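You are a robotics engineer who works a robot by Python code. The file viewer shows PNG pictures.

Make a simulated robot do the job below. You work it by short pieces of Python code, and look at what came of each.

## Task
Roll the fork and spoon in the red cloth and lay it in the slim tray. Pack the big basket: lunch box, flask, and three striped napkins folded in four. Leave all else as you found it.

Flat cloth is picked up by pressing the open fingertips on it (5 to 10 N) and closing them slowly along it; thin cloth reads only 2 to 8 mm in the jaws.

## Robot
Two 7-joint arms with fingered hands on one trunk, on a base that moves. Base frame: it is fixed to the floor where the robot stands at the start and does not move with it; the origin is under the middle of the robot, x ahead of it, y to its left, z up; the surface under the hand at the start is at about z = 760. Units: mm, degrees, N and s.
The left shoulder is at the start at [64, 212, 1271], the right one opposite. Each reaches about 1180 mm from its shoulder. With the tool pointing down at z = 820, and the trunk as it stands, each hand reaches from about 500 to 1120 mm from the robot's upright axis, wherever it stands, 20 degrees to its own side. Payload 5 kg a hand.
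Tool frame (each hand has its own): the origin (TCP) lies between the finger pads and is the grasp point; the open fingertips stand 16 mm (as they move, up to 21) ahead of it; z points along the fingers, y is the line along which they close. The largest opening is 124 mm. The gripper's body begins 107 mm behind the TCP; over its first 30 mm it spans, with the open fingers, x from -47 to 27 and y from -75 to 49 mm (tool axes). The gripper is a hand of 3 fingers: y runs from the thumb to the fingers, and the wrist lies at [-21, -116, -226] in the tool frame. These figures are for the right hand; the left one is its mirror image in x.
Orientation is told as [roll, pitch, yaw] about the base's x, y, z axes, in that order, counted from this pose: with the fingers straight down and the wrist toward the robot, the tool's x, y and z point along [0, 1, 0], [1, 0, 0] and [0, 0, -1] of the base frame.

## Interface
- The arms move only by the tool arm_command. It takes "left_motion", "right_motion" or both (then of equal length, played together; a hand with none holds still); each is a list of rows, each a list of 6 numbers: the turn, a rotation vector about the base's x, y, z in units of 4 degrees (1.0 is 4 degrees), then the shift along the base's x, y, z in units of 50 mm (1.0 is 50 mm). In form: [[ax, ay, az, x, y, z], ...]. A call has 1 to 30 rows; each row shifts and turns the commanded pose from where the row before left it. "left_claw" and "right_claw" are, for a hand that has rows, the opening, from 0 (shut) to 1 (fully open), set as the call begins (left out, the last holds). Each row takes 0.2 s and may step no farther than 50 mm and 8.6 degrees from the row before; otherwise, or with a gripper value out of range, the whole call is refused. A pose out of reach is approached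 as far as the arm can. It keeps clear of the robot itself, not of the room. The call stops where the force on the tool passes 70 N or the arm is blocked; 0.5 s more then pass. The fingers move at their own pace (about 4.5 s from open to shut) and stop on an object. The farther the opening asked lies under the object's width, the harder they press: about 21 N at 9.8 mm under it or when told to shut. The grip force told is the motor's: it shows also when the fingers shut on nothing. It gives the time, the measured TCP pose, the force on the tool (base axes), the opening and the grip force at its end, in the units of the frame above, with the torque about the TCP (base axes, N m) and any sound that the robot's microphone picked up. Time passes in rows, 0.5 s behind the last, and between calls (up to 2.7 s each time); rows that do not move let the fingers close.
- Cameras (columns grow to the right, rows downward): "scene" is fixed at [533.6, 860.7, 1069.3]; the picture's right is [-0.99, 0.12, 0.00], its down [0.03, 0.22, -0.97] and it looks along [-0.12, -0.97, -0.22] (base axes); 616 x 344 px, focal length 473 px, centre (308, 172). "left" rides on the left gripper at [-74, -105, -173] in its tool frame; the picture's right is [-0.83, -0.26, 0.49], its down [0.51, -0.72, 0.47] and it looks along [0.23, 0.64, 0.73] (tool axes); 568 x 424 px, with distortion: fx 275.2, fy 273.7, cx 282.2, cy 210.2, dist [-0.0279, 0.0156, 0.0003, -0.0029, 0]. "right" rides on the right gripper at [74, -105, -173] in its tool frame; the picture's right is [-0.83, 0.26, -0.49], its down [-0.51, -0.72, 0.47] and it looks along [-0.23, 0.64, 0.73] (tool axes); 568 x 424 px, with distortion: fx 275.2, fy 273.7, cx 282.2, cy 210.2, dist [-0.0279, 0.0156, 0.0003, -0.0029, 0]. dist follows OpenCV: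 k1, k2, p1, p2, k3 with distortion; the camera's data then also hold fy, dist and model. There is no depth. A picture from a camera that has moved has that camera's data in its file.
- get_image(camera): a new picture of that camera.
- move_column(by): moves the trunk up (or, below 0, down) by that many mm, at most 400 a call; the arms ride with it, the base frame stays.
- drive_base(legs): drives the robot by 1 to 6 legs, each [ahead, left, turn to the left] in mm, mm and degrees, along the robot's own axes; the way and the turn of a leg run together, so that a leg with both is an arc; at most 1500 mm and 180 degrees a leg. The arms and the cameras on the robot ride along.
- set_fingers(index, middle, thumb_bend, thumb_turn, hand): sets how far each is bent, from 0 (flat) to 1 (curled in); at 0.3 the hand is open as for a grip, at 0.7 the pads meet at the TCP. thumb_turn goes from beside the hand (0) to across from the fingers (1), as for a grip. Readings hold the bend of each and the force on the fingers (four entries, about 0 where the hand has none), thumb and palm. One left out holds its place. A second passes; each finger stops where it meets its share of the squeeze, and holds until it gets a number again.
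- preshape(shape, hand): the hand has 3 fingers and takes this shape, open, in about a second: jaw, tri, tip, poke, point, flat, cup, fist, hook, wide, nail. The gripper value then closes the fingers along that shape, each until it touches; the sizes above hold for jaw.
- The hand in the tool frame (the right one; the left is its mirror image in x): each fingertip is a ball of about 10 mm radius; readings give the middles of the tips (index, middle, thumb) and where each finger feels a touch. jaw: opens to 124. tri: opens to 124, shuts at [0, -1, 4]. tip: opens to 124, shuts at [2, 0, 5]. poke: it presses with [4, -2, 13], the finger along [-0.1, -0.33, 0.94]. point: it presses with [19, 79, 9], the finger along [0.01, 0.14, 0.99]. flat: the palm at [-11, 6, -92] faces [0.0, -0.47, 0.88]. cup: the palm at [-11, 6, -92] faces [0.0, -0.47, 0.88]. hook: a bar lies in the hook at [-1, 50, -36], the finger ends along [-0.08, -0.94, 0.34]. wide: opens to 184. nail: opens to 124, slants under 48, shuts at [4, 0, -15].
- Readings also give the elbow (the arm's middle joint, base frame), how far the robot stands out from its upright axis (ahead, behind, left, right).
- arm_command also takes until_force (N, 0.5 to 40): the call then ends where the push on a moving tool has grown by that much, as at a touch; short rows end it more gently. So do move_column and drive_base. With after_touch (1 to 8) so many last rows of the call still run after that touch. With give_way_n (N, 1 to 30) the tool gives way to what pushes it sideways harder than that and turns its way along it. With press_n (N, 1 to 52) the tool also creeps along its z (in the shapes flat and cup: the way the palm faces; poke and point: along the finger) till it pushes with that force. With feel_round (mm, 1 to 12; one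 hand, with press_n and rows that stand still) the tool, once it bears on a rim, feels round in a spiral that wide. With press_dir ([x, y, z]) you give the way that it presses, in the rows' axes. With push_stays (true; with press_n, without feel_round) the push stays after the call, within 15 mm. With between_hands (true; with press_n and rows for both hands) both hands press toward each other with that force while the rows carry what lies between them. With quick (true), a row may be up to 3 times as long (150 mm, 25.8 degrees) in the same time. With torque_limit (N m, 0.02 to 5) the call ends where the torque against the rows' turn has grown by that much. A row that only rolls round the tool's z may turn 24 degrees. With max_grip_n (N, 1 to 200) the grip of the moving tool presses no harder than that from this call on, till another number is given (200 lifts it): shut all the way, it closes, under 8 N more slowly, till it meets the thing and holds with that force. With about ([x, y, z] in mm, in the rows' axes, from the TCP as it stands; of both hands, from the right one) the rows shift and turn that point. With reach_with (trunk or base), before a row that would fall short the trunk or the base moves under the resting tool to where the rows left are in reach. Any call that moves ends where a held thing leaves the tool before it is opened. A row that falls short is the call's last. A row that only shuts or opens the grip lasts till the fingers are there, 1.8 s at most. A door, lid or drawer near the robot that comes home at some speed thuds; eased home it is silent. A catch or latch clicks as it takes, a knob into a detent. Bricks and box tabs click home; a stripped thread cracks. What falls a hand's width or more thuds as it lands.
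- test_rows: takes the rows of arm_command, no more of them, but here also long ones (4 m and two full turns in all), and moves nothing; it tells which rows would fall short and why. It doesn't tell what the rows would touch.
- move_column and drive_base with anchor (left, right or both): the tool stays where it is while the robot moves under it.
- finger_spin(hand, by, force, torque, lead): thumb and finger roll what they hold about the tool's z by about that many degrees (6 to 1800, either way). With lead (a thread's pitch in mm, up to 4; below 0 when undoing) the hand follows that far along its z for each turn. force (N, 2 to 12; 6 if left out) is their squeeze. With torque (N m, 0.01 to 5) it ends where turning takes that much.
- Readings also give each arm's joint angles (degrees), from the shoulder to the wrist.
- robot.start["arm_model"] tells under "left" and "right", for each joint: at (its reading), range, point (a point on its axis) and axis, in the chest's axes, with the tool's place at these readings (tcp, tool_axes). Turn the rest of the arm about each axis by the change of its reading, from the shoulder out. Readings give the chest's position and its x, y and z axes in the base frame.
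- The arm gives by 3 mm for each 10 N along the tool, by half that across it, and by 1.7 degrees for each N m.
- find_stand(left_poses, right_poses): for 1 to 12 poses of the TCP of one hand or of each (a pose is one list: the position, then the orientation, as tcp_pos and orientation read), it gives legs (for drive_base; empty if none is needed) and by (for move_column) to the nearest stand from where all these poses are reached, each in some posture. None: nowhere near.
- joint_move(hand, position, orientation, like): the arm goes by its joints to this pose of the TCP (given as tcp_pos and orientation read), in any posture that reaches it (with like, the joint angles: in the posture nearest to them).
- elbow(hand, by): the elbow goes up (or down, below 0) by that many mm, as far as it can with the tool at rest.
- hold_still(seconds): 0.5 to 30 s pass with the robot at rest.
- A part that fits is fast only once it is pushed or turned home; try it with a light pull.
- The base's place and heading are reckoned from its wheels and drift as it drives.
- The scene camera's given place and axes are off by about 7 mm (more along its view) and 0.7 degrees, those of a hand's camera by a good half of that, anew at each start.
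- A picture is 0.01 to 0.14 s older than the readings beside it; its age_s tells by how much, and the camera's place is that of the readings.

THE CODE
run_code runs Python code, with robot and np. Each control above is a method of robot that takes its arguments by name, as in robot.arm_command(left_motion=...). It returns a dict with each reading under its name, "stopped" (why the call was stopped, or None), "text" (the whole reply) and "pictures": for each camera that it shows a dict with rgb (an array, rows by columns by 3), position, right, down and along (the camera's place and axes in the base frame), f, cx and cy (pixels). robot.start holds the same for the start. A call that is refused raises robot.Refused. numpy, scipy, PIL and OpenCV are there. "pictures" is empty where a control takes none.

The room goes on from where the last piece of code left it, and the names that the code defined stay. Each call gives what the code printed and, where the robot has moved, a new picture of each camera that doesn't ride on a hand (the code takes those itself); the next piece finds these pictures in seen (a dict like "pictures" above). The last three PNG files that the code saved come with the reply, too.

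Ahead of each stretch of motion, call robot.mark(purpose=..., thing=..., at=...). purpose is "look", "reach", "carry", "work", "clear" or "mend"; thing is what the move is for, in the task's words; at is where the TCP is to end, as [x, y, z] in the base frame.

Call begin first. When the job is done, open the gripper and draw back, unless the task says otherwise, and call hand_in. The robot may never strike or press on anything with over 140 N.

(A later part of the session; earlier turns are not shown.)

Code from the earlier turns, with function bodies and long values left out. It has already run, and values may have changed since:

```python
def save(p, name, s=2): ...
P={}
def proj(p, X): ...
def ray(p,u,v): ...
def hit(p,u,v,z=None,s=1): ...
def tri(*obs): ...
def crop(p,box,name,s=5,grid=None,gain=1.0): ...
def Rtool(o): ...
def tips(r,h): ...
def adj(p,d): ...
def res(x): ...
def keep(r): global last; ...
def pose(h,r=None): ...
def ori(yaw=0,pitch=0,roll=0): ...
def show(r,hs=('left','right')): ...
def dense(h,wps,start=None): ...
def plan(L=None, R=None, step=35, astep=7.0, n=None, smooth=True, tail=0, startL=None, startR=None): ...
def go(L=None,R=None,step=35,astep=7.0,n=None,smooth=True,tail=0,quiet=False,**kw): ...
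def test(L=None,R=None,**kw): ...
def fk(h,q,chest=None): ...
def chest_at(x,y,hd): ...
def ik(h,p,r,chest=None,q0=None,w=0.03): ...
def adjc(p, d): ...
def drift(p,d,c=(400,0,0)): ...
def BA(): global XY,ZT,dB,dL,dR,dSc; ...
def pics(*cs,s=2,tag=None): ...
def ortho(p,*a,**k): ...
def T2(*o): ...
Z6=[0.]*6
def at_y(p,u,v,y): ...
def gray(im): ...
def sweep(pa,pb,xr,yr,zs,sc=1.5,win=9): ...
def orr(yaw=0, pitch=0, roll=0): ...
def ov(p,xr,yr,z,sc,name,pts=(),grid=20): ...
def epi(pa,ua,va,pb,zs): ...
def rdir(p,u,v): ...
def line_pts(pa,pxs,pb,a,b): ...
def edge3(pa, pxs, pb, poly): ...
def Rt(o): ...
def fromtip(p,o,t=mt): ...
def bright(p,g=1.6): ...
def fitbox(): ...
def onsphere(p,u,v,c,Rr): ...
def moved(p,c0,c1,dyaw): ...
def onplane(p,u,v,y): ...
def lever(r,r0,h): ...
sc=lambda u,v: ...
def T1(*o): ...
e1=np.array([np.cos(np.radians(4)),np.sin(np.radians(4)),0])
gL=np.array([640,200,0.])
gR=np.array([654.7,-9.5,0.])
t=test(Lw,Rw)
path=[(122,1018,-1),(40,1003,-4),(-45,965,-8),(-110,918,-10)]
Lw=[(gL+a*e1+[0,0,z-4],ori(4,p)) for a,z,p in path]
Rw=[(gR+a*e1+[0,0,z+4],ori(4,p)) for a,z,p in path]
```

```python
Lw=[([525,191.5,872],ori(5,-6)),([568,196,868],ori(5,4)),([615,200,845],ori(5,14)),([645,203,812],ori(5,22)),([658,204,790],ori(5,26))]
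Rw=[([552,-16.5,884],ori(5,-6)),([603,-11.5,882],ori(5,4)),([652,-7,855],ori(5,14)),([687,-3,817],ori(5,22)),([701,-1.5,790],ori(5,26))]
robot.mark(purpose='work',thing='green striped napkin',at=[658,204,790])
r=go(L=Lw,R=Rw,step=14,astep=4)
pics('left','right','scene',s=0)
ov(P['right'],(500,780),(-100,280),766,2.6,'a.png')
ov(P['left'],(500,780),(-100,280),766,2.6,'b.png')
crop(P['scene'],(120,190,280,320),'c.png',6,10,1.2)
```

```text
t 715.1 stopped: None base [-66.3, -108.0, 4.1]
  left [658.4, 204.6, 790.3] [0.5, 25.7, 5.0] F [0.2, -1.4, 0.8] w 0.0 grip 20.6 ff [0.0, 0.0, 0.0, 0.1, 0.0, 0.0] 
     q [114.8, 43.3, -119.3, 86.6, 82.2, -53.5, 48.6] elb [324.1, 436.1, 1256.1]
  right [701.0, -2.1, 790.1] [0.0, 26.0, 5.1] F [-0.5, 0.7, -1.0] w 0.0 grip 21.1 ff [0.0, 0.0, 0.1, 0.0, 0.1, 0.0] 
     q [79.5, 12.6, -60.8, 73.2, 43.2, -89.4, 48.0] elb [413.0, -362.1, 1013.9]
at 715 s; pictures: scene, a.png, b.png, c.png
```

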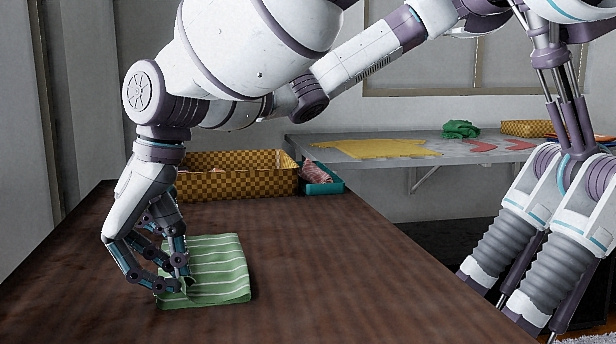

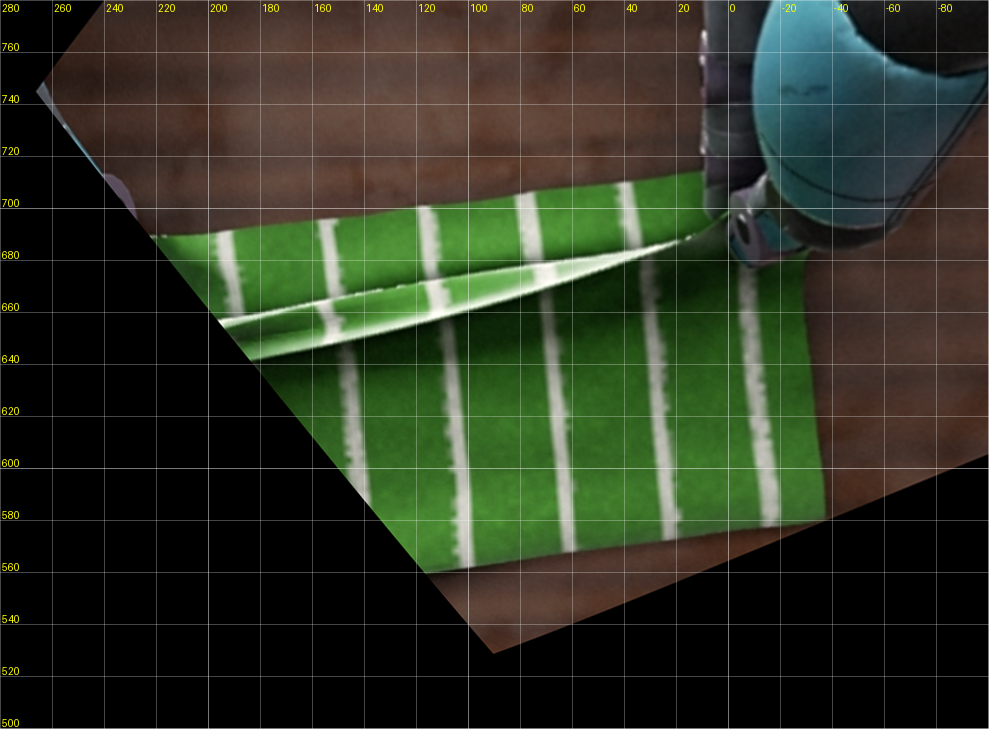

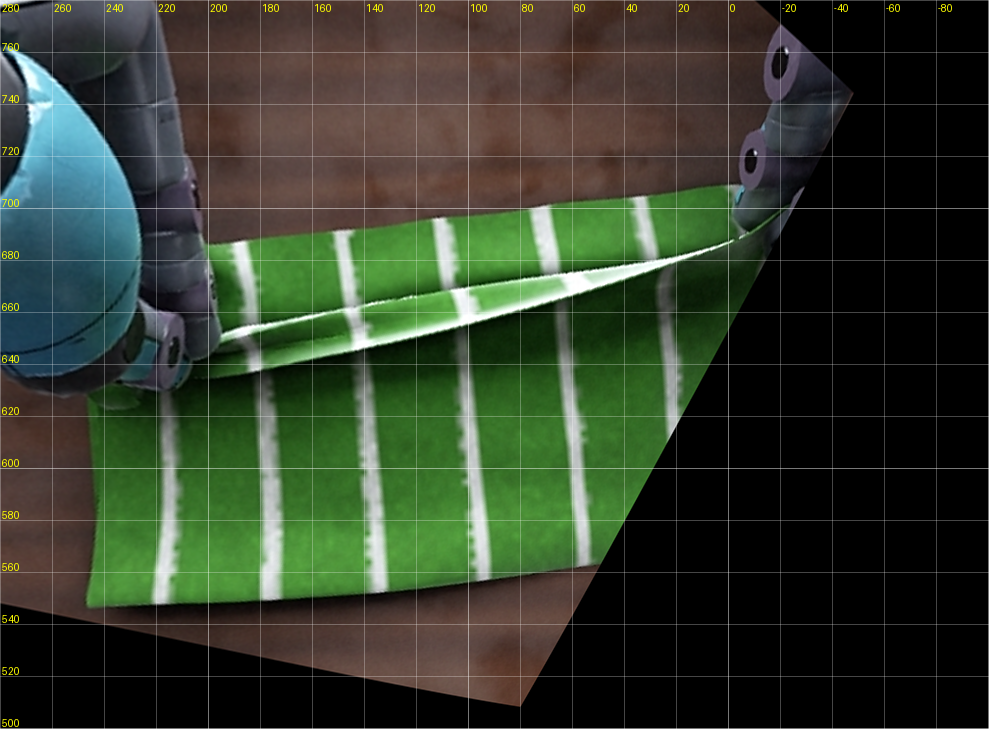

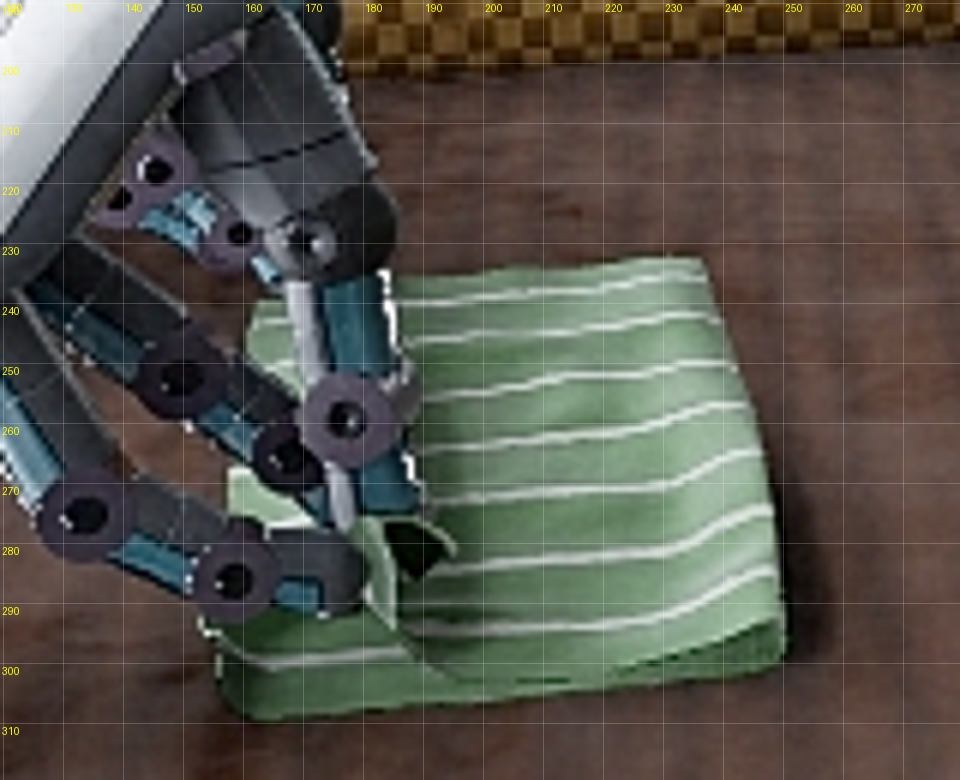

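```python
Lw=[([664,205,789],ori(5,21)),([676,206,787],ori(5,14)),([702,208,786],ori(5,5)),([712,209,797],ori(5,3)),([712,209,830],ori(5,3))]
Rw=[([704,-1.5,790],ori(5,22)),([710,-1,789],ori(5,17)),([725,0.5,788],ori(5,8)),([730,1,799],ori(5,5)),([730,1,830],ori(5,3))]
robot.mark(purpose='clear',thing='green striped napkin',at=[712,209,830])
r=go(L=Lw,R=Rw,step=7,astep=2.5,left_claw=0.2,right_claw=0.2)
pics('left','right','scene',s=0)
ov(P['right'],(500,780),(-100,280),766,2.6,'a.png')
ov(P['left'],(500,780),(-100,280),766,2.6,'b.png')
crop(P['scene'],(120,190,280,320),'c.png',6,10,1.2)
```

```text
t 718.8 stopped: None base [-66.3, -108.0, 4.1]
  left [711.9, 209.2, 829.7] [-0.2, 3.3, 5.1] F [-0.1, -0.4, 0.3] w 25.5 grip 0.1 ff [0.0, 0.1, 0.1, 0.1, 0.1, 0.1] 
     q [116.7, 47.8, -119.4, 95.3, 52.9, -44.2, 70.5] elb [297.0, 462.0, 1267.2]
  right [730.7, 1.3, 829.8] [0.3, 3.1, 5.2] F [-0.8, 0.2, -0.7] w 26.0 grip 0.0 ff [0.1, 0.1, 0.1, 0.1, 0.0, 0.0] 
     q [77.7, 17.9, -63.4, 87.5, 26.0, -80.8, 57.2] elb [401.0, -406.0, 1006.1]
at 719 s; pictures: scene, a.png, b.png, c.png
```

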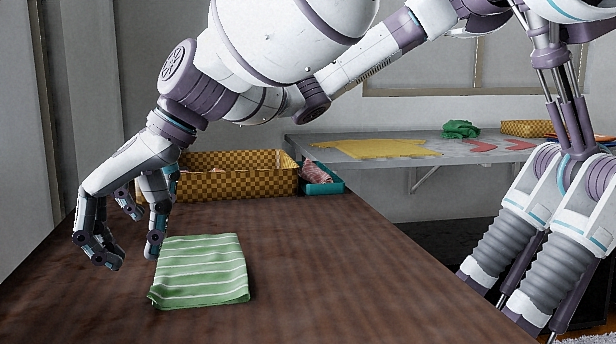

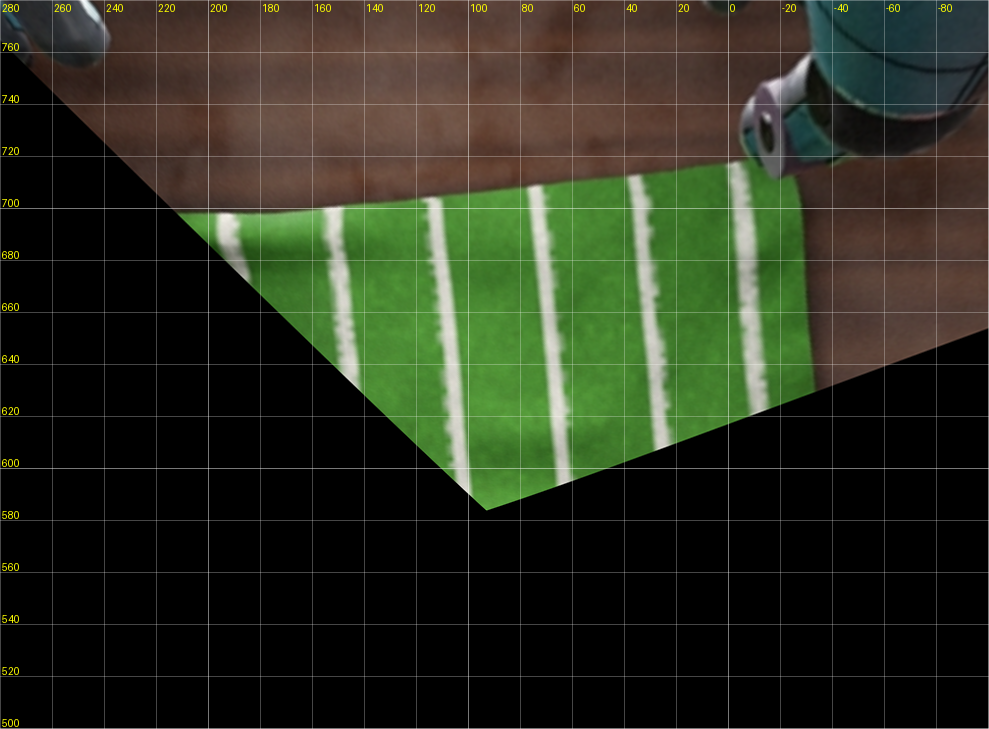

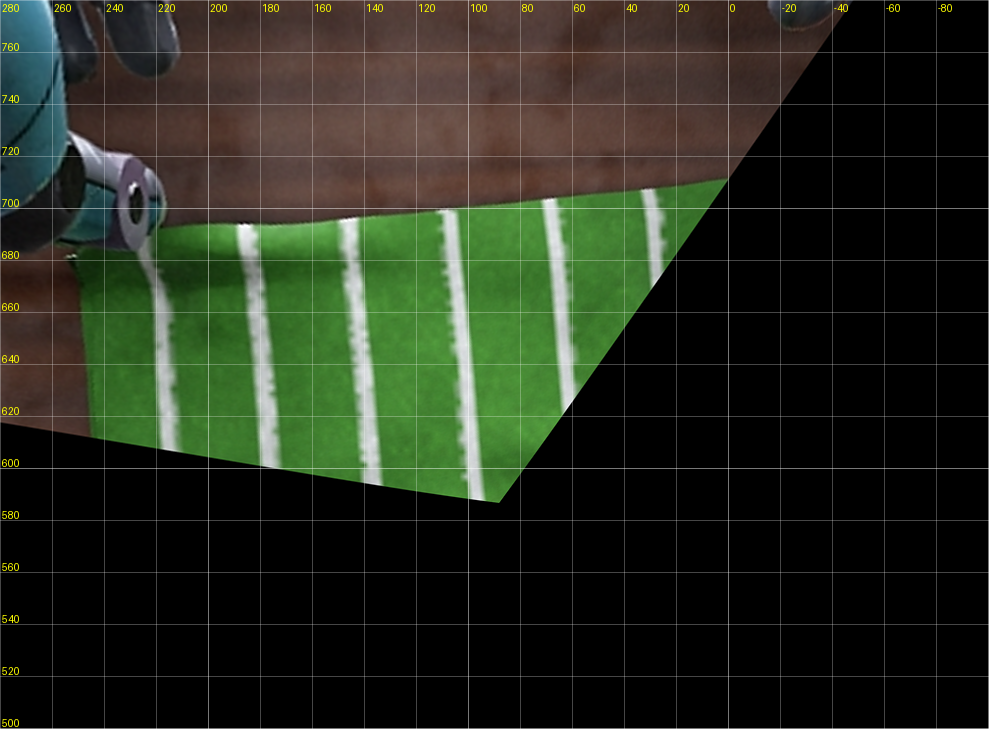

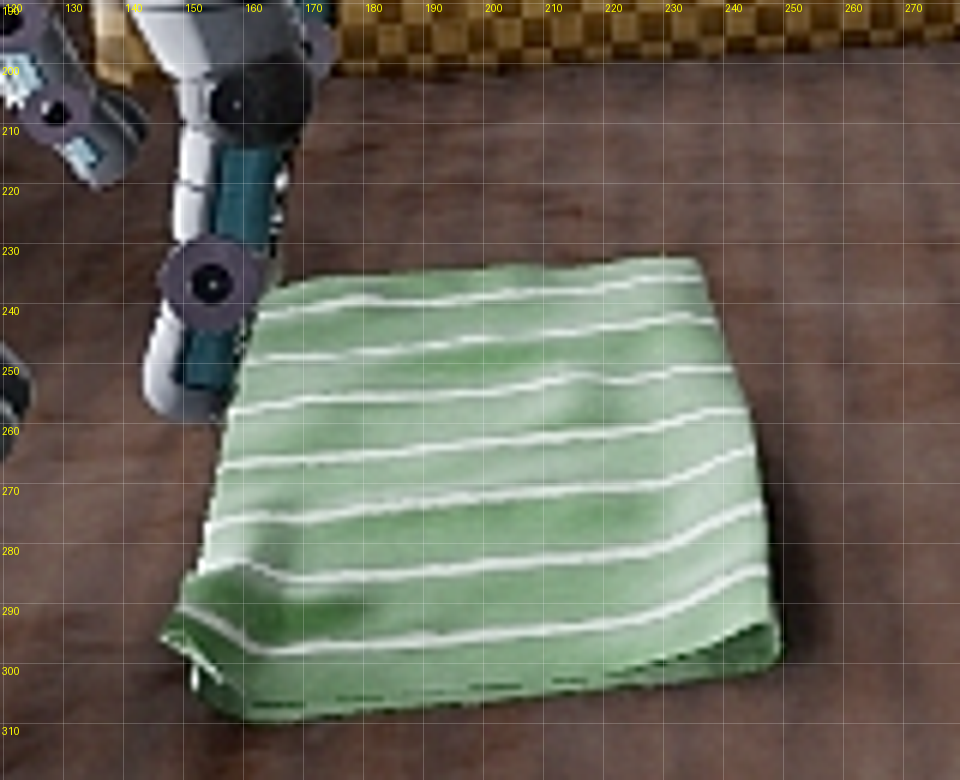

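```python
Lw=[([680,260,900],ori(7,0)),([540,380,990],ori(10,0)),([400,440,1020],ori(15,0))]
Rw=[([710,25,865],ori(25,1)),([660,80,868],ori(68,0)),([631,107,835],ori(95.5,0.1))]
t=test(Lw,Rw)
robot.mark(purpose='reach',thing='green striped napkin',at=[631,107,779])
r=go(L=Lw,R=Rw,step=30,astep=7.5,right_claw=0.56,left_claw=0.5)
pics('right',s=0)
ov(P['right'],(500,780),(-100,280),766,2.6,'a.png',tips(r,'right'))
```

```text
12 rows: every row is in reach
left fingertips at the last pose, as now bent (base frame): [[424.0, 436.0, 1016.0], [417.0, 461.0, 1017.0], [377.0, 433.0, 1017.0]]
right fingertips at the last pose, as now bent (base frame): [[619.0, 128.0, 830.0], [643.0, 130.0, 830.0], [632.0, 84.0, 831.0]]
t 723.0 stopped: None base [-66.3, -108.0, 4.1]
  left [400.0, 439.6, 1019.9] [-0.1, -0.2, 14.7] F [0.1, -0.4, 0.6] w 59.3 grip 0.0 ff [0.0, 0.0, 0.0, 0.0, 0.0, 0.1] 
     q [138.3, 105.6, -113.2, 131.2, 61.5, -64.8, 41.7] elb [-139.0, 565.9, 1216.9]
  right [629.6, 107.5, 834.8] [-0.3, -0.2, 95.2] F [-0.1, 0.2, -0.6] w 67.1 grip 0.1 ff [0.0, 0.0, 0.0, 0.1, 0.0, 0.0] 
     q [83.7, 15.5, -69.4, 80.2, 80.1, -64.1, -37.2] elb [427.1, -383.1, 1040.1]
at 723 s; pictures: scene, a.png
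```

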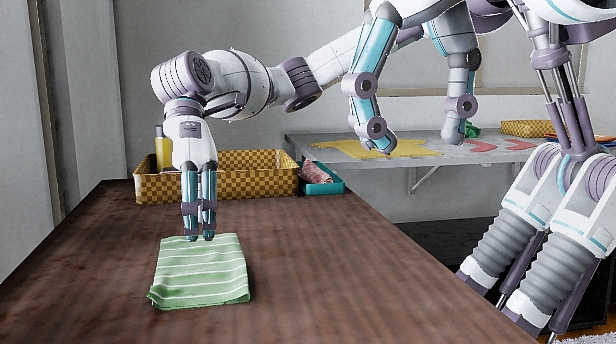

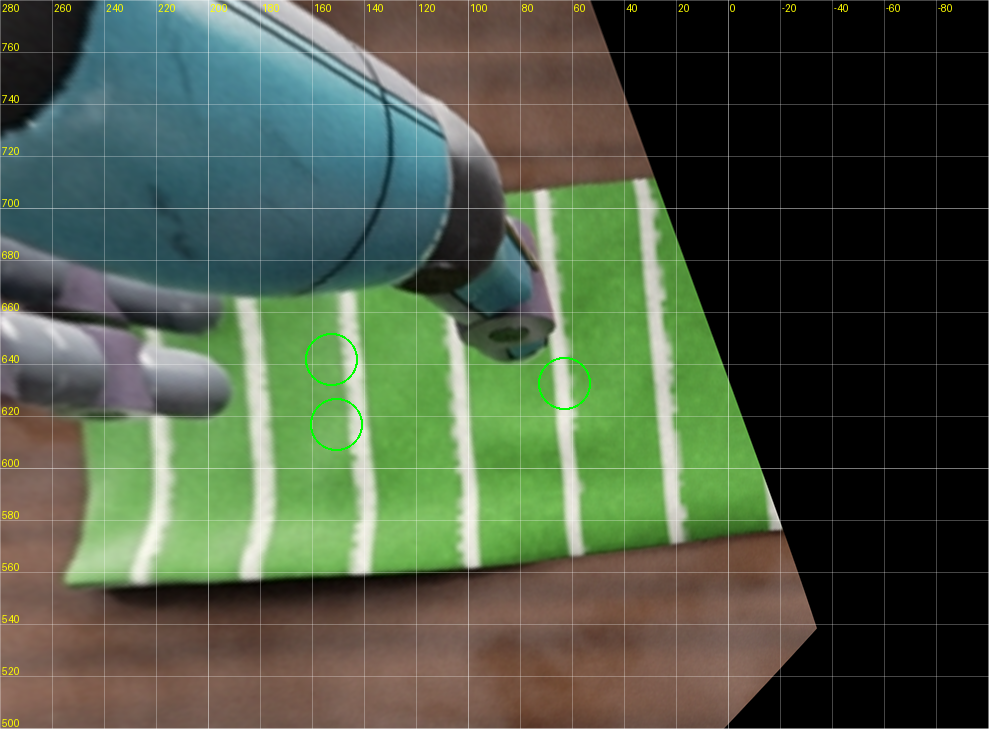

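```python
r0=go(R=[([631,105.5,788],ori(95.3,0.0))],step=18,tail=1)
r=keep(robot.arm_command(right_motion=[[0,0,0,0,0,-0.06]]*2+[Z6]*3,press_n=8)); show(r,['right']); print(lever(r,r0,'right'))
if not r['stopped'] and r['right_contact_force'][2]>4:
    r=keep(robot.arm_command(right_motion=[Z6]*14,right_claw=0,press_n=8)); show(r,['right'])
pics('right','scene',s=2)
```

```text
t 724.2 stopped: None base [-66.3, -108.0, 4.1]
  right [631.1, 104.2, 788.5] [-0.2, 0.3, 95.1] F [-0.3, 0.0, -0.3] w 67.1 grip 0.1 ff [0.0, 0.1, 0.0, 0.0, 0.0, 0.0] 
     q [81.1, 14.7, -69.9, 76.9, 79.0, -62.2, -40.3] elb [416.2, -377.1, 1021.1]
t 725.7 stopped: None base [-66.3, -108.0, 4.1]
  right [630.8, 105.2, 777.4] [-0.3, -0.2, 95.2] F [-0.1, -1.5, 9.2] w 69.2 grip 0.1 ff [0.2, 0.0, 0.1, 0.0, 0.0, 0.0] 
     q [80.2, 14.4, -69.8, 75.9, 79.0, -61.4, -41.6] elb [412.9, -374.8, 1015.0]
(array([ 4., 19.]), np.float64(9.5))
t 732.1 stopped: None base [-66.3, -108.0, 4.1]
  right [630.6, 105.2, 777.6] [-0.1, 0.3, 95.1] F [-2.0, -1.2, 8.1] w 0.0 grip 21.3 ff [0.0, 0.0, 0.1, 0.0, 2.3, 0.0] 
     q [80.4, 14.2, -69.9, 75.9, 78.7, -61.8, -41.1] elb [414.1, -372.9, 1015.9]
at 732 s; pictures: scene, right.png, scene.png
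```

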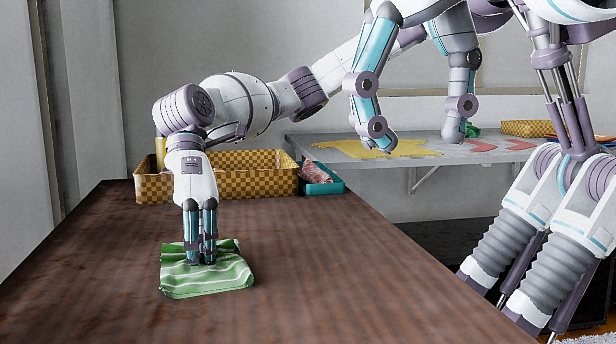

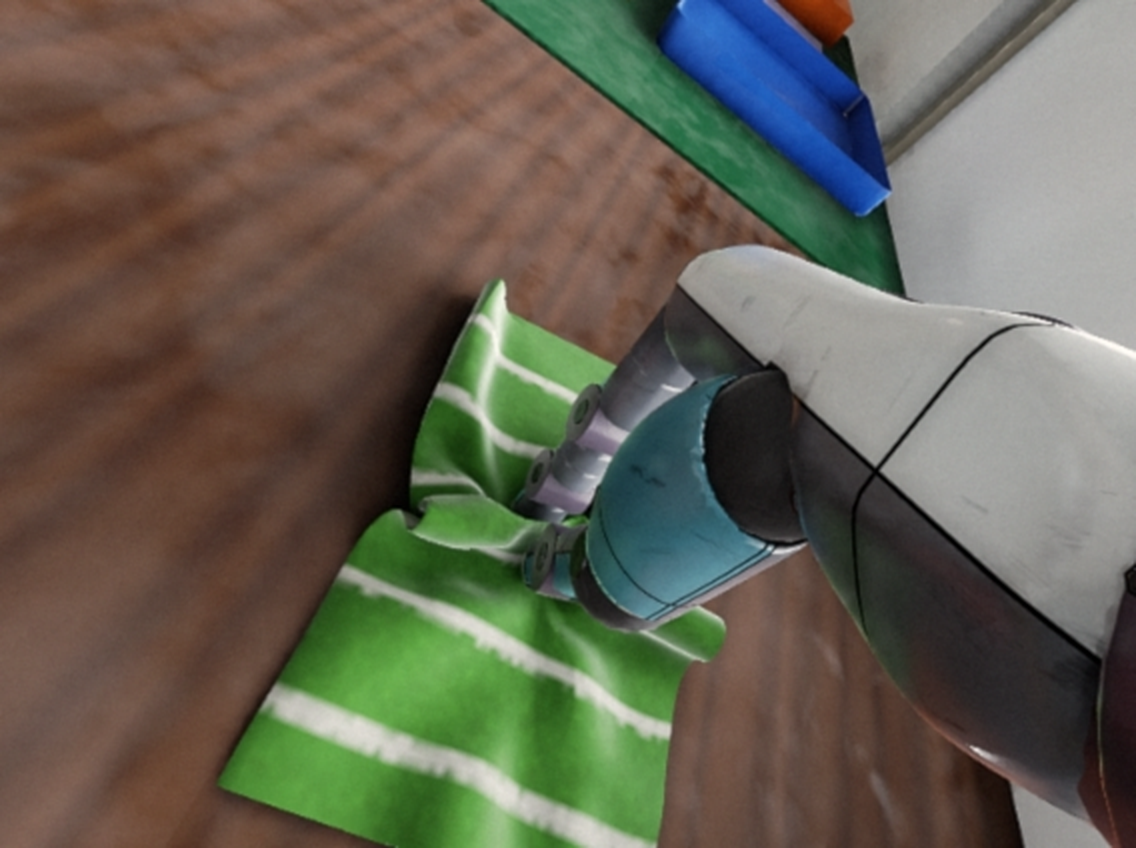

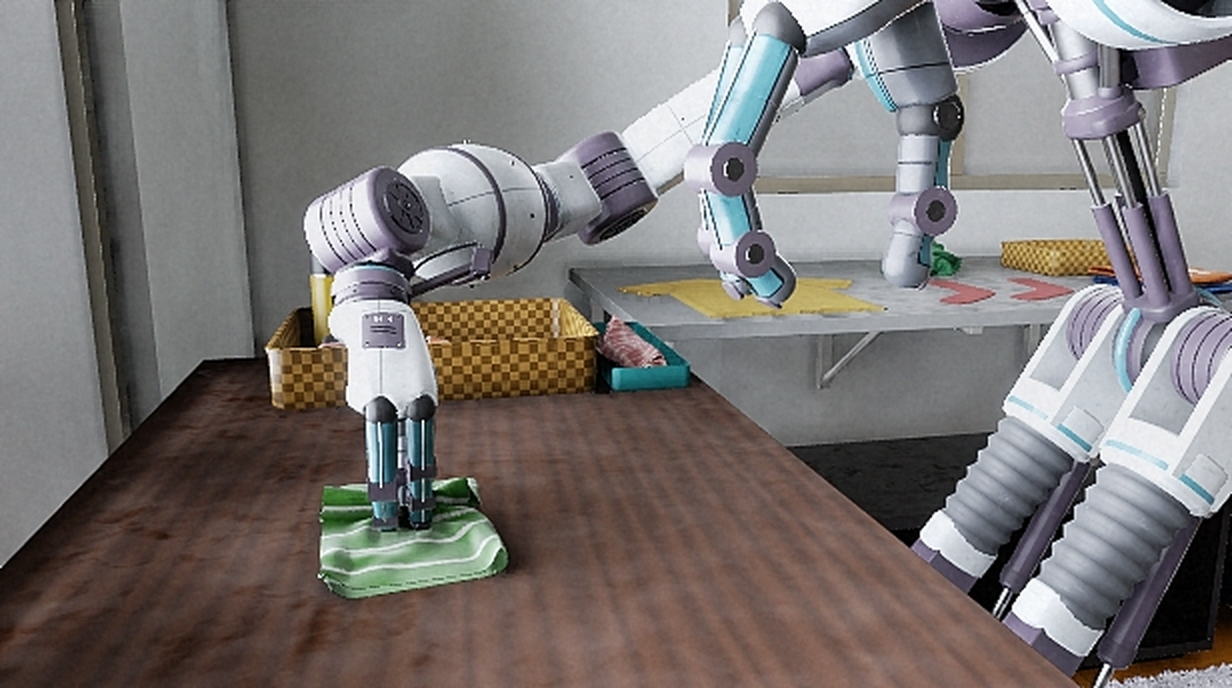

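```python
robot.mark(purpose='carry',thing='green striped napkin',at=[610,60,960])
r=go(R=[([630.6,105,800],ori(95,0)),([630,103,905],ori(95,0)),([615,70,965],ori(88,0))],step=16)
pics('right','scene',s=2)
```

```text
t 735.2 stopped: None base [-66.3, -108.0, 4.1]
  right [614.6, 68.3, 961.2] [0.3, 0.1, 88.3] F [-0.1, 0.0, -0.4] w 0.0 grip 20.9 ff [0.0, 0.0, 0.0, 0.0, 0.0, 0.1] 
     q [89.0, 21.6, -65.1, 93.2, 79.7, -70.5, -21.2] elb [438.9, -432.0, 1086.1]
at 736 s; pictures: scene, right.png, scene.png
```

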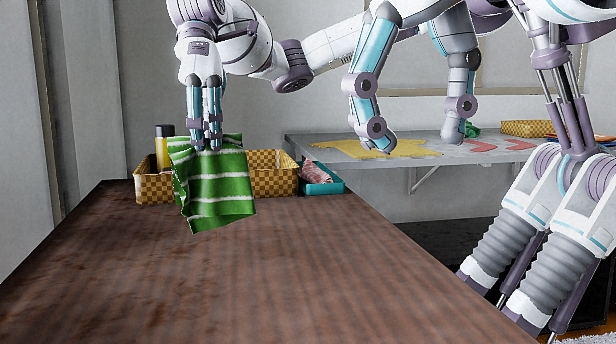

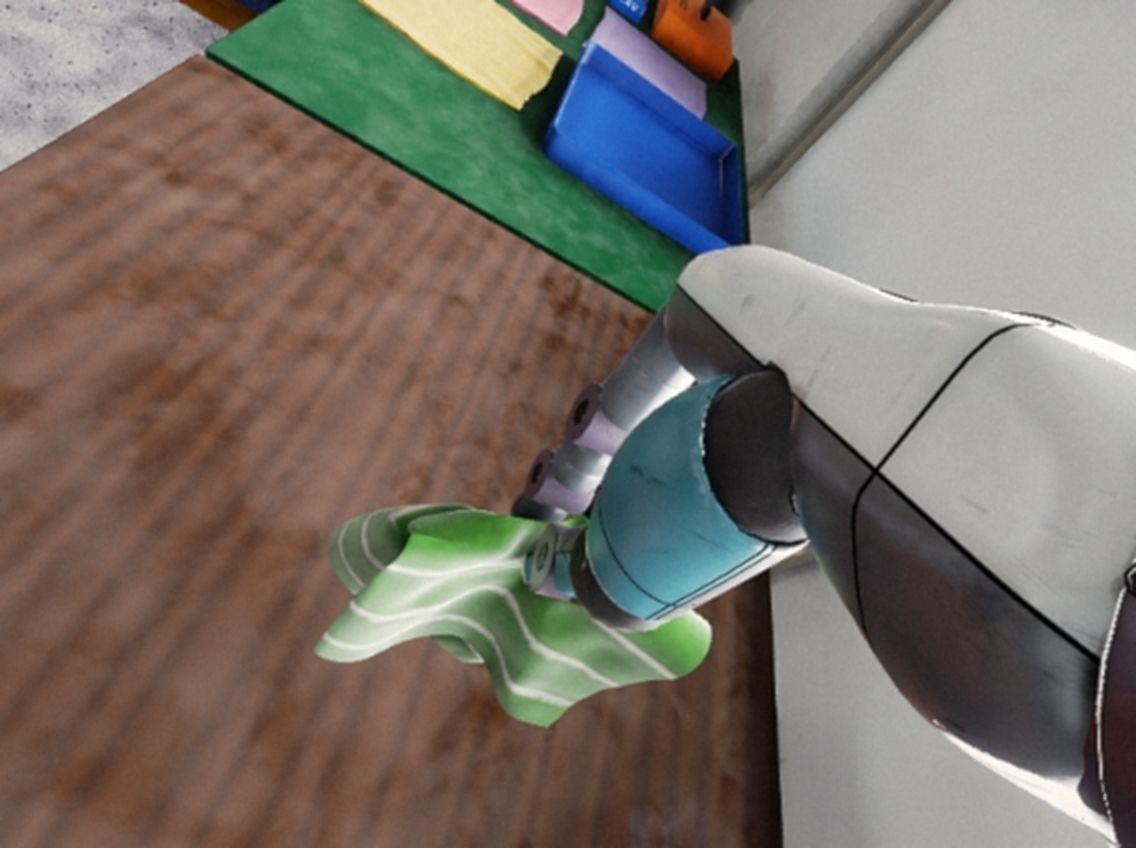

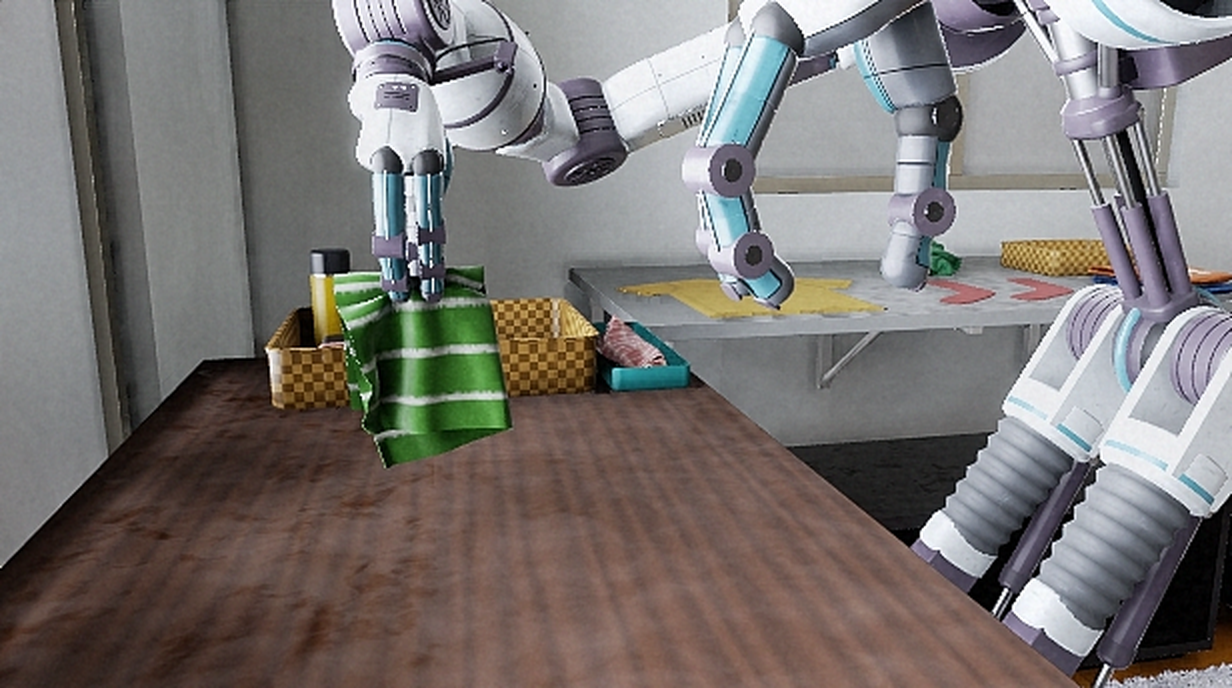

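```python
Rw=[([585,-80,995],ori(62,0)),([530,-330,1005],ori(25,0)),([503,-513,985],ori(5,0))]
t=test(None,Rw)
robot.mark(purpose='carry',thing='green striped napkin',at=[503,-513,985])
r=go(R=Rw,step=28,astep=6,tail=1)
pics('right','scene',s=2)
```

```text
13 rows: every row is in reach
right fingertips at the last pose, as now bent (base frame): [[506.0, -501.0, 980.0], [509.0, -527.0, 980.0], [493.0, -515.0, 981.0]]
t 742.7 stopped: None base [-66.3, -108.0, 4.1]
  right [503.4, -512.2, 985.1] [-0.2, -0.2, 4.8] F [-0.1, -0.5, -0.6] w 0.0 grip 20.8 ff [0.0, 0.1, 0.1, 0.0, 0.1, 0.0] 
     q [67.5, 97.5, -55.1, 131.7, 58.4, -49.6, 48.8] elb [39.0, -796.2, 1307.9]
at 743 s; pictures: scene, right.png, scene.png
```

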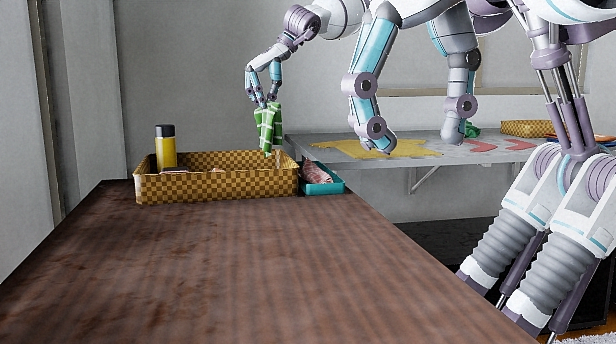

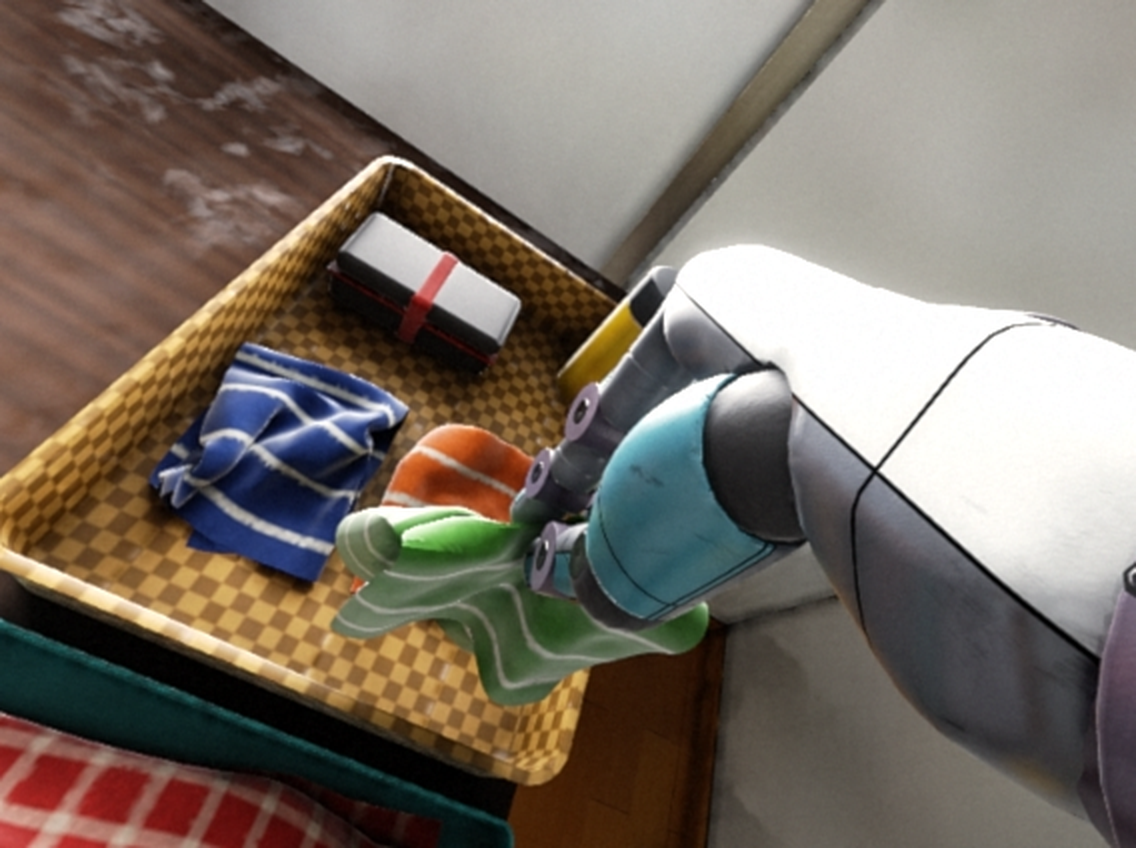

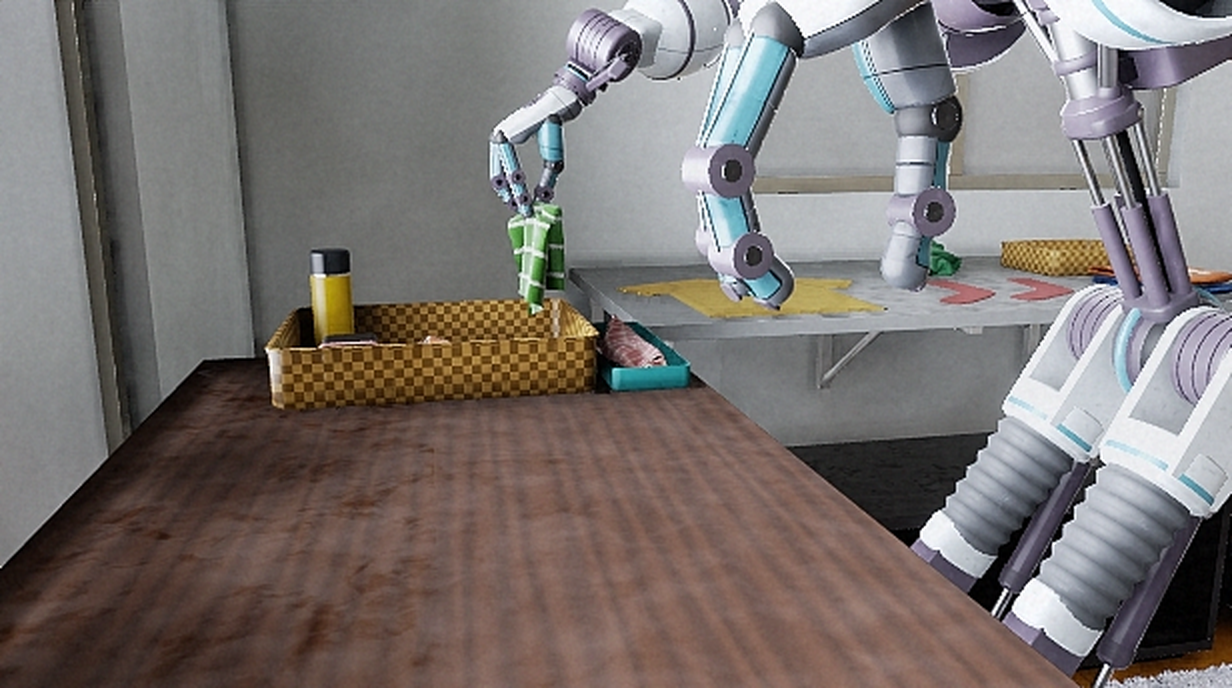

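```python
robot.mark(purpose='carry',thing='green striped napkin',at=[634,-501,816])
r=go(R=[([515,-511,940],ori(5,0)),([536,-509,900],ori(5,3)),([588,-505,856],ori(5,13)),([634,-501,816],ori(5,22))],step=14,astep=4)
pics('right','scene',s=2)
ov(P['right'],(440,780),(-660,-280),785,2.4,'a.png')
```

```text
t 746.8 stopped: None base [-66.2, -108.0, 4.1]
  right [634.2, -500.4, 816.3] [0.1, 22.0, 5.1] F [-1.0, -0.5, -0.4] w 0.0 grip 21.5 ff [0.0, 0.0, 0.0, 0.0, 0.1, 0.1] 
     q [72.0, 65.2, -58.9, 96.4, 65.5, -70.2, 28.3] elb [223.1, -724.9, 1129.0]
at 747 s; pictures: scene, right.png, scene.png, a.png
```

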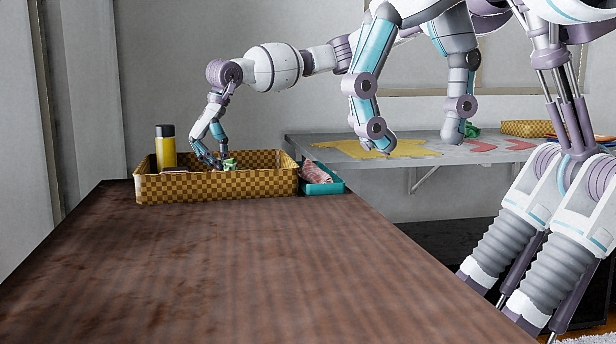

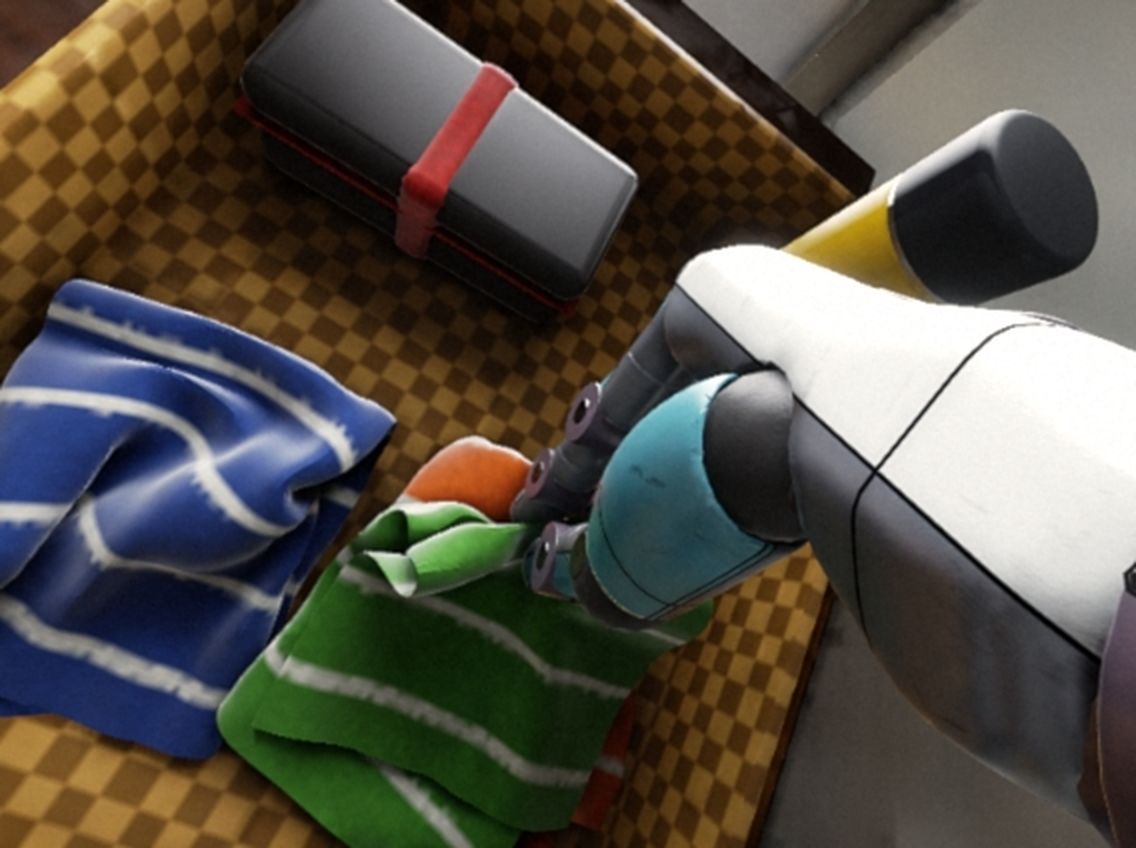

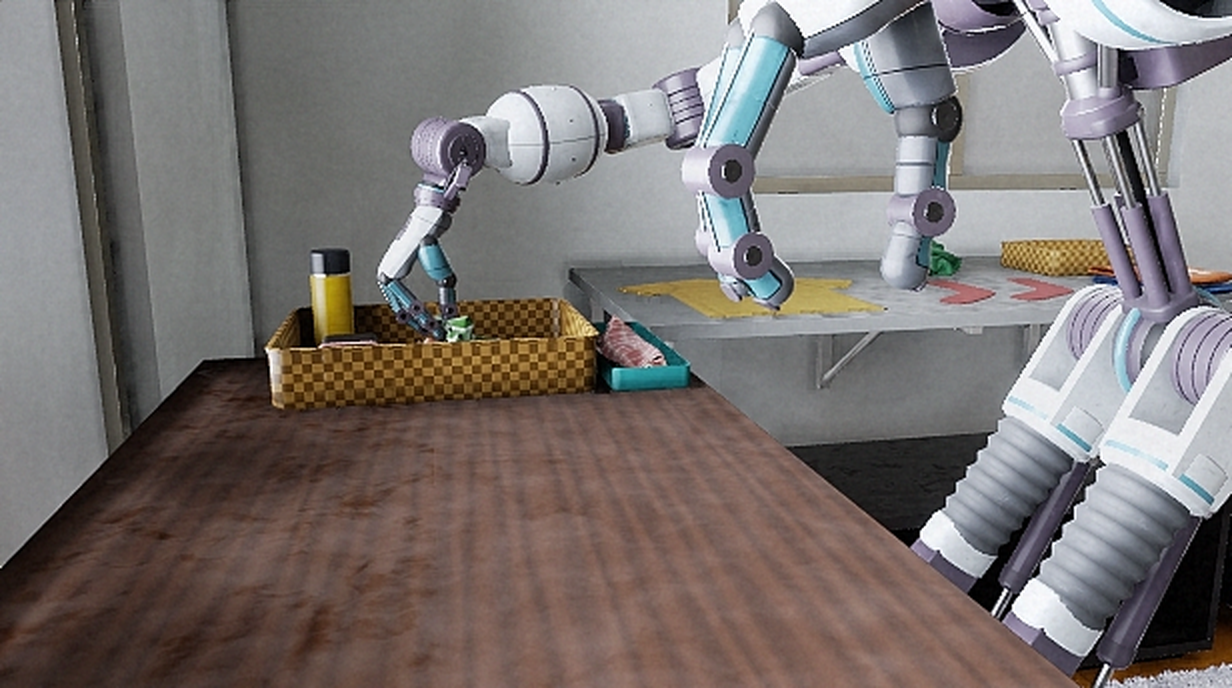

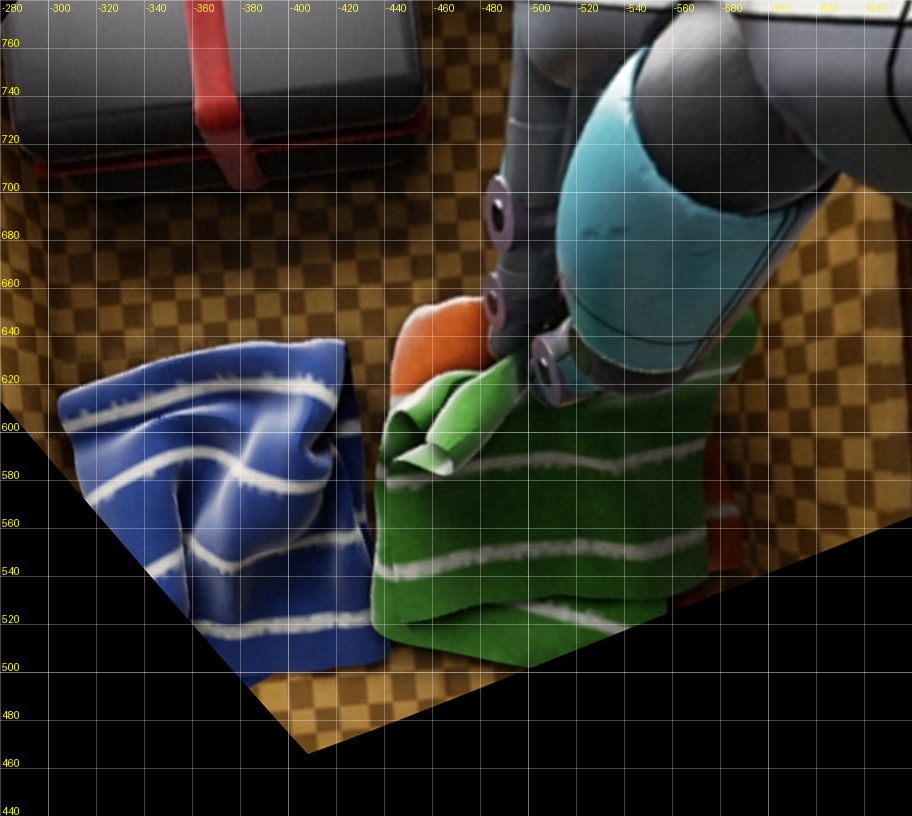

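```python
robot.mark(purpose='clear',thing='green striped napkin',at=[540,-490,930])
r=go(R=[([639,-500.5,814],ori(5,18)),([648,-500,812],ori(5,12)),([664,-498,812],ori(5,5)),([668,-498,826],ori(5,2)),([655,-498,865],ori(5,2)),([600,-500,905],ori(3,4)),([520,-520,935],ori(0,6))],step=11,astep=3,right_claw=0.22)
pics('right','scene',s=2)
ov(P['right'],(440,780),(-660,-280),785,2.4,'a.png')
```

```text
t 752.8 stopped: None base [-66.3, -108.0, 4.1]
  right [520.0, -520.2, 934.2] [-0.1, 5.9, 0.2] F [-0.6, -0.5, -0.5] w 28.1 grip 0.1 ff [0.0, 0.1, 0.1, 0.0, 0.0, 0.1] 
     q [64.5, 90.9, -54.1, 125.8, 58.4, -55.9, 49.6] elb [77.2, -794.0, 1265.9]
at 753 s; pictures: scene, right.png, scene.png, a.png
```

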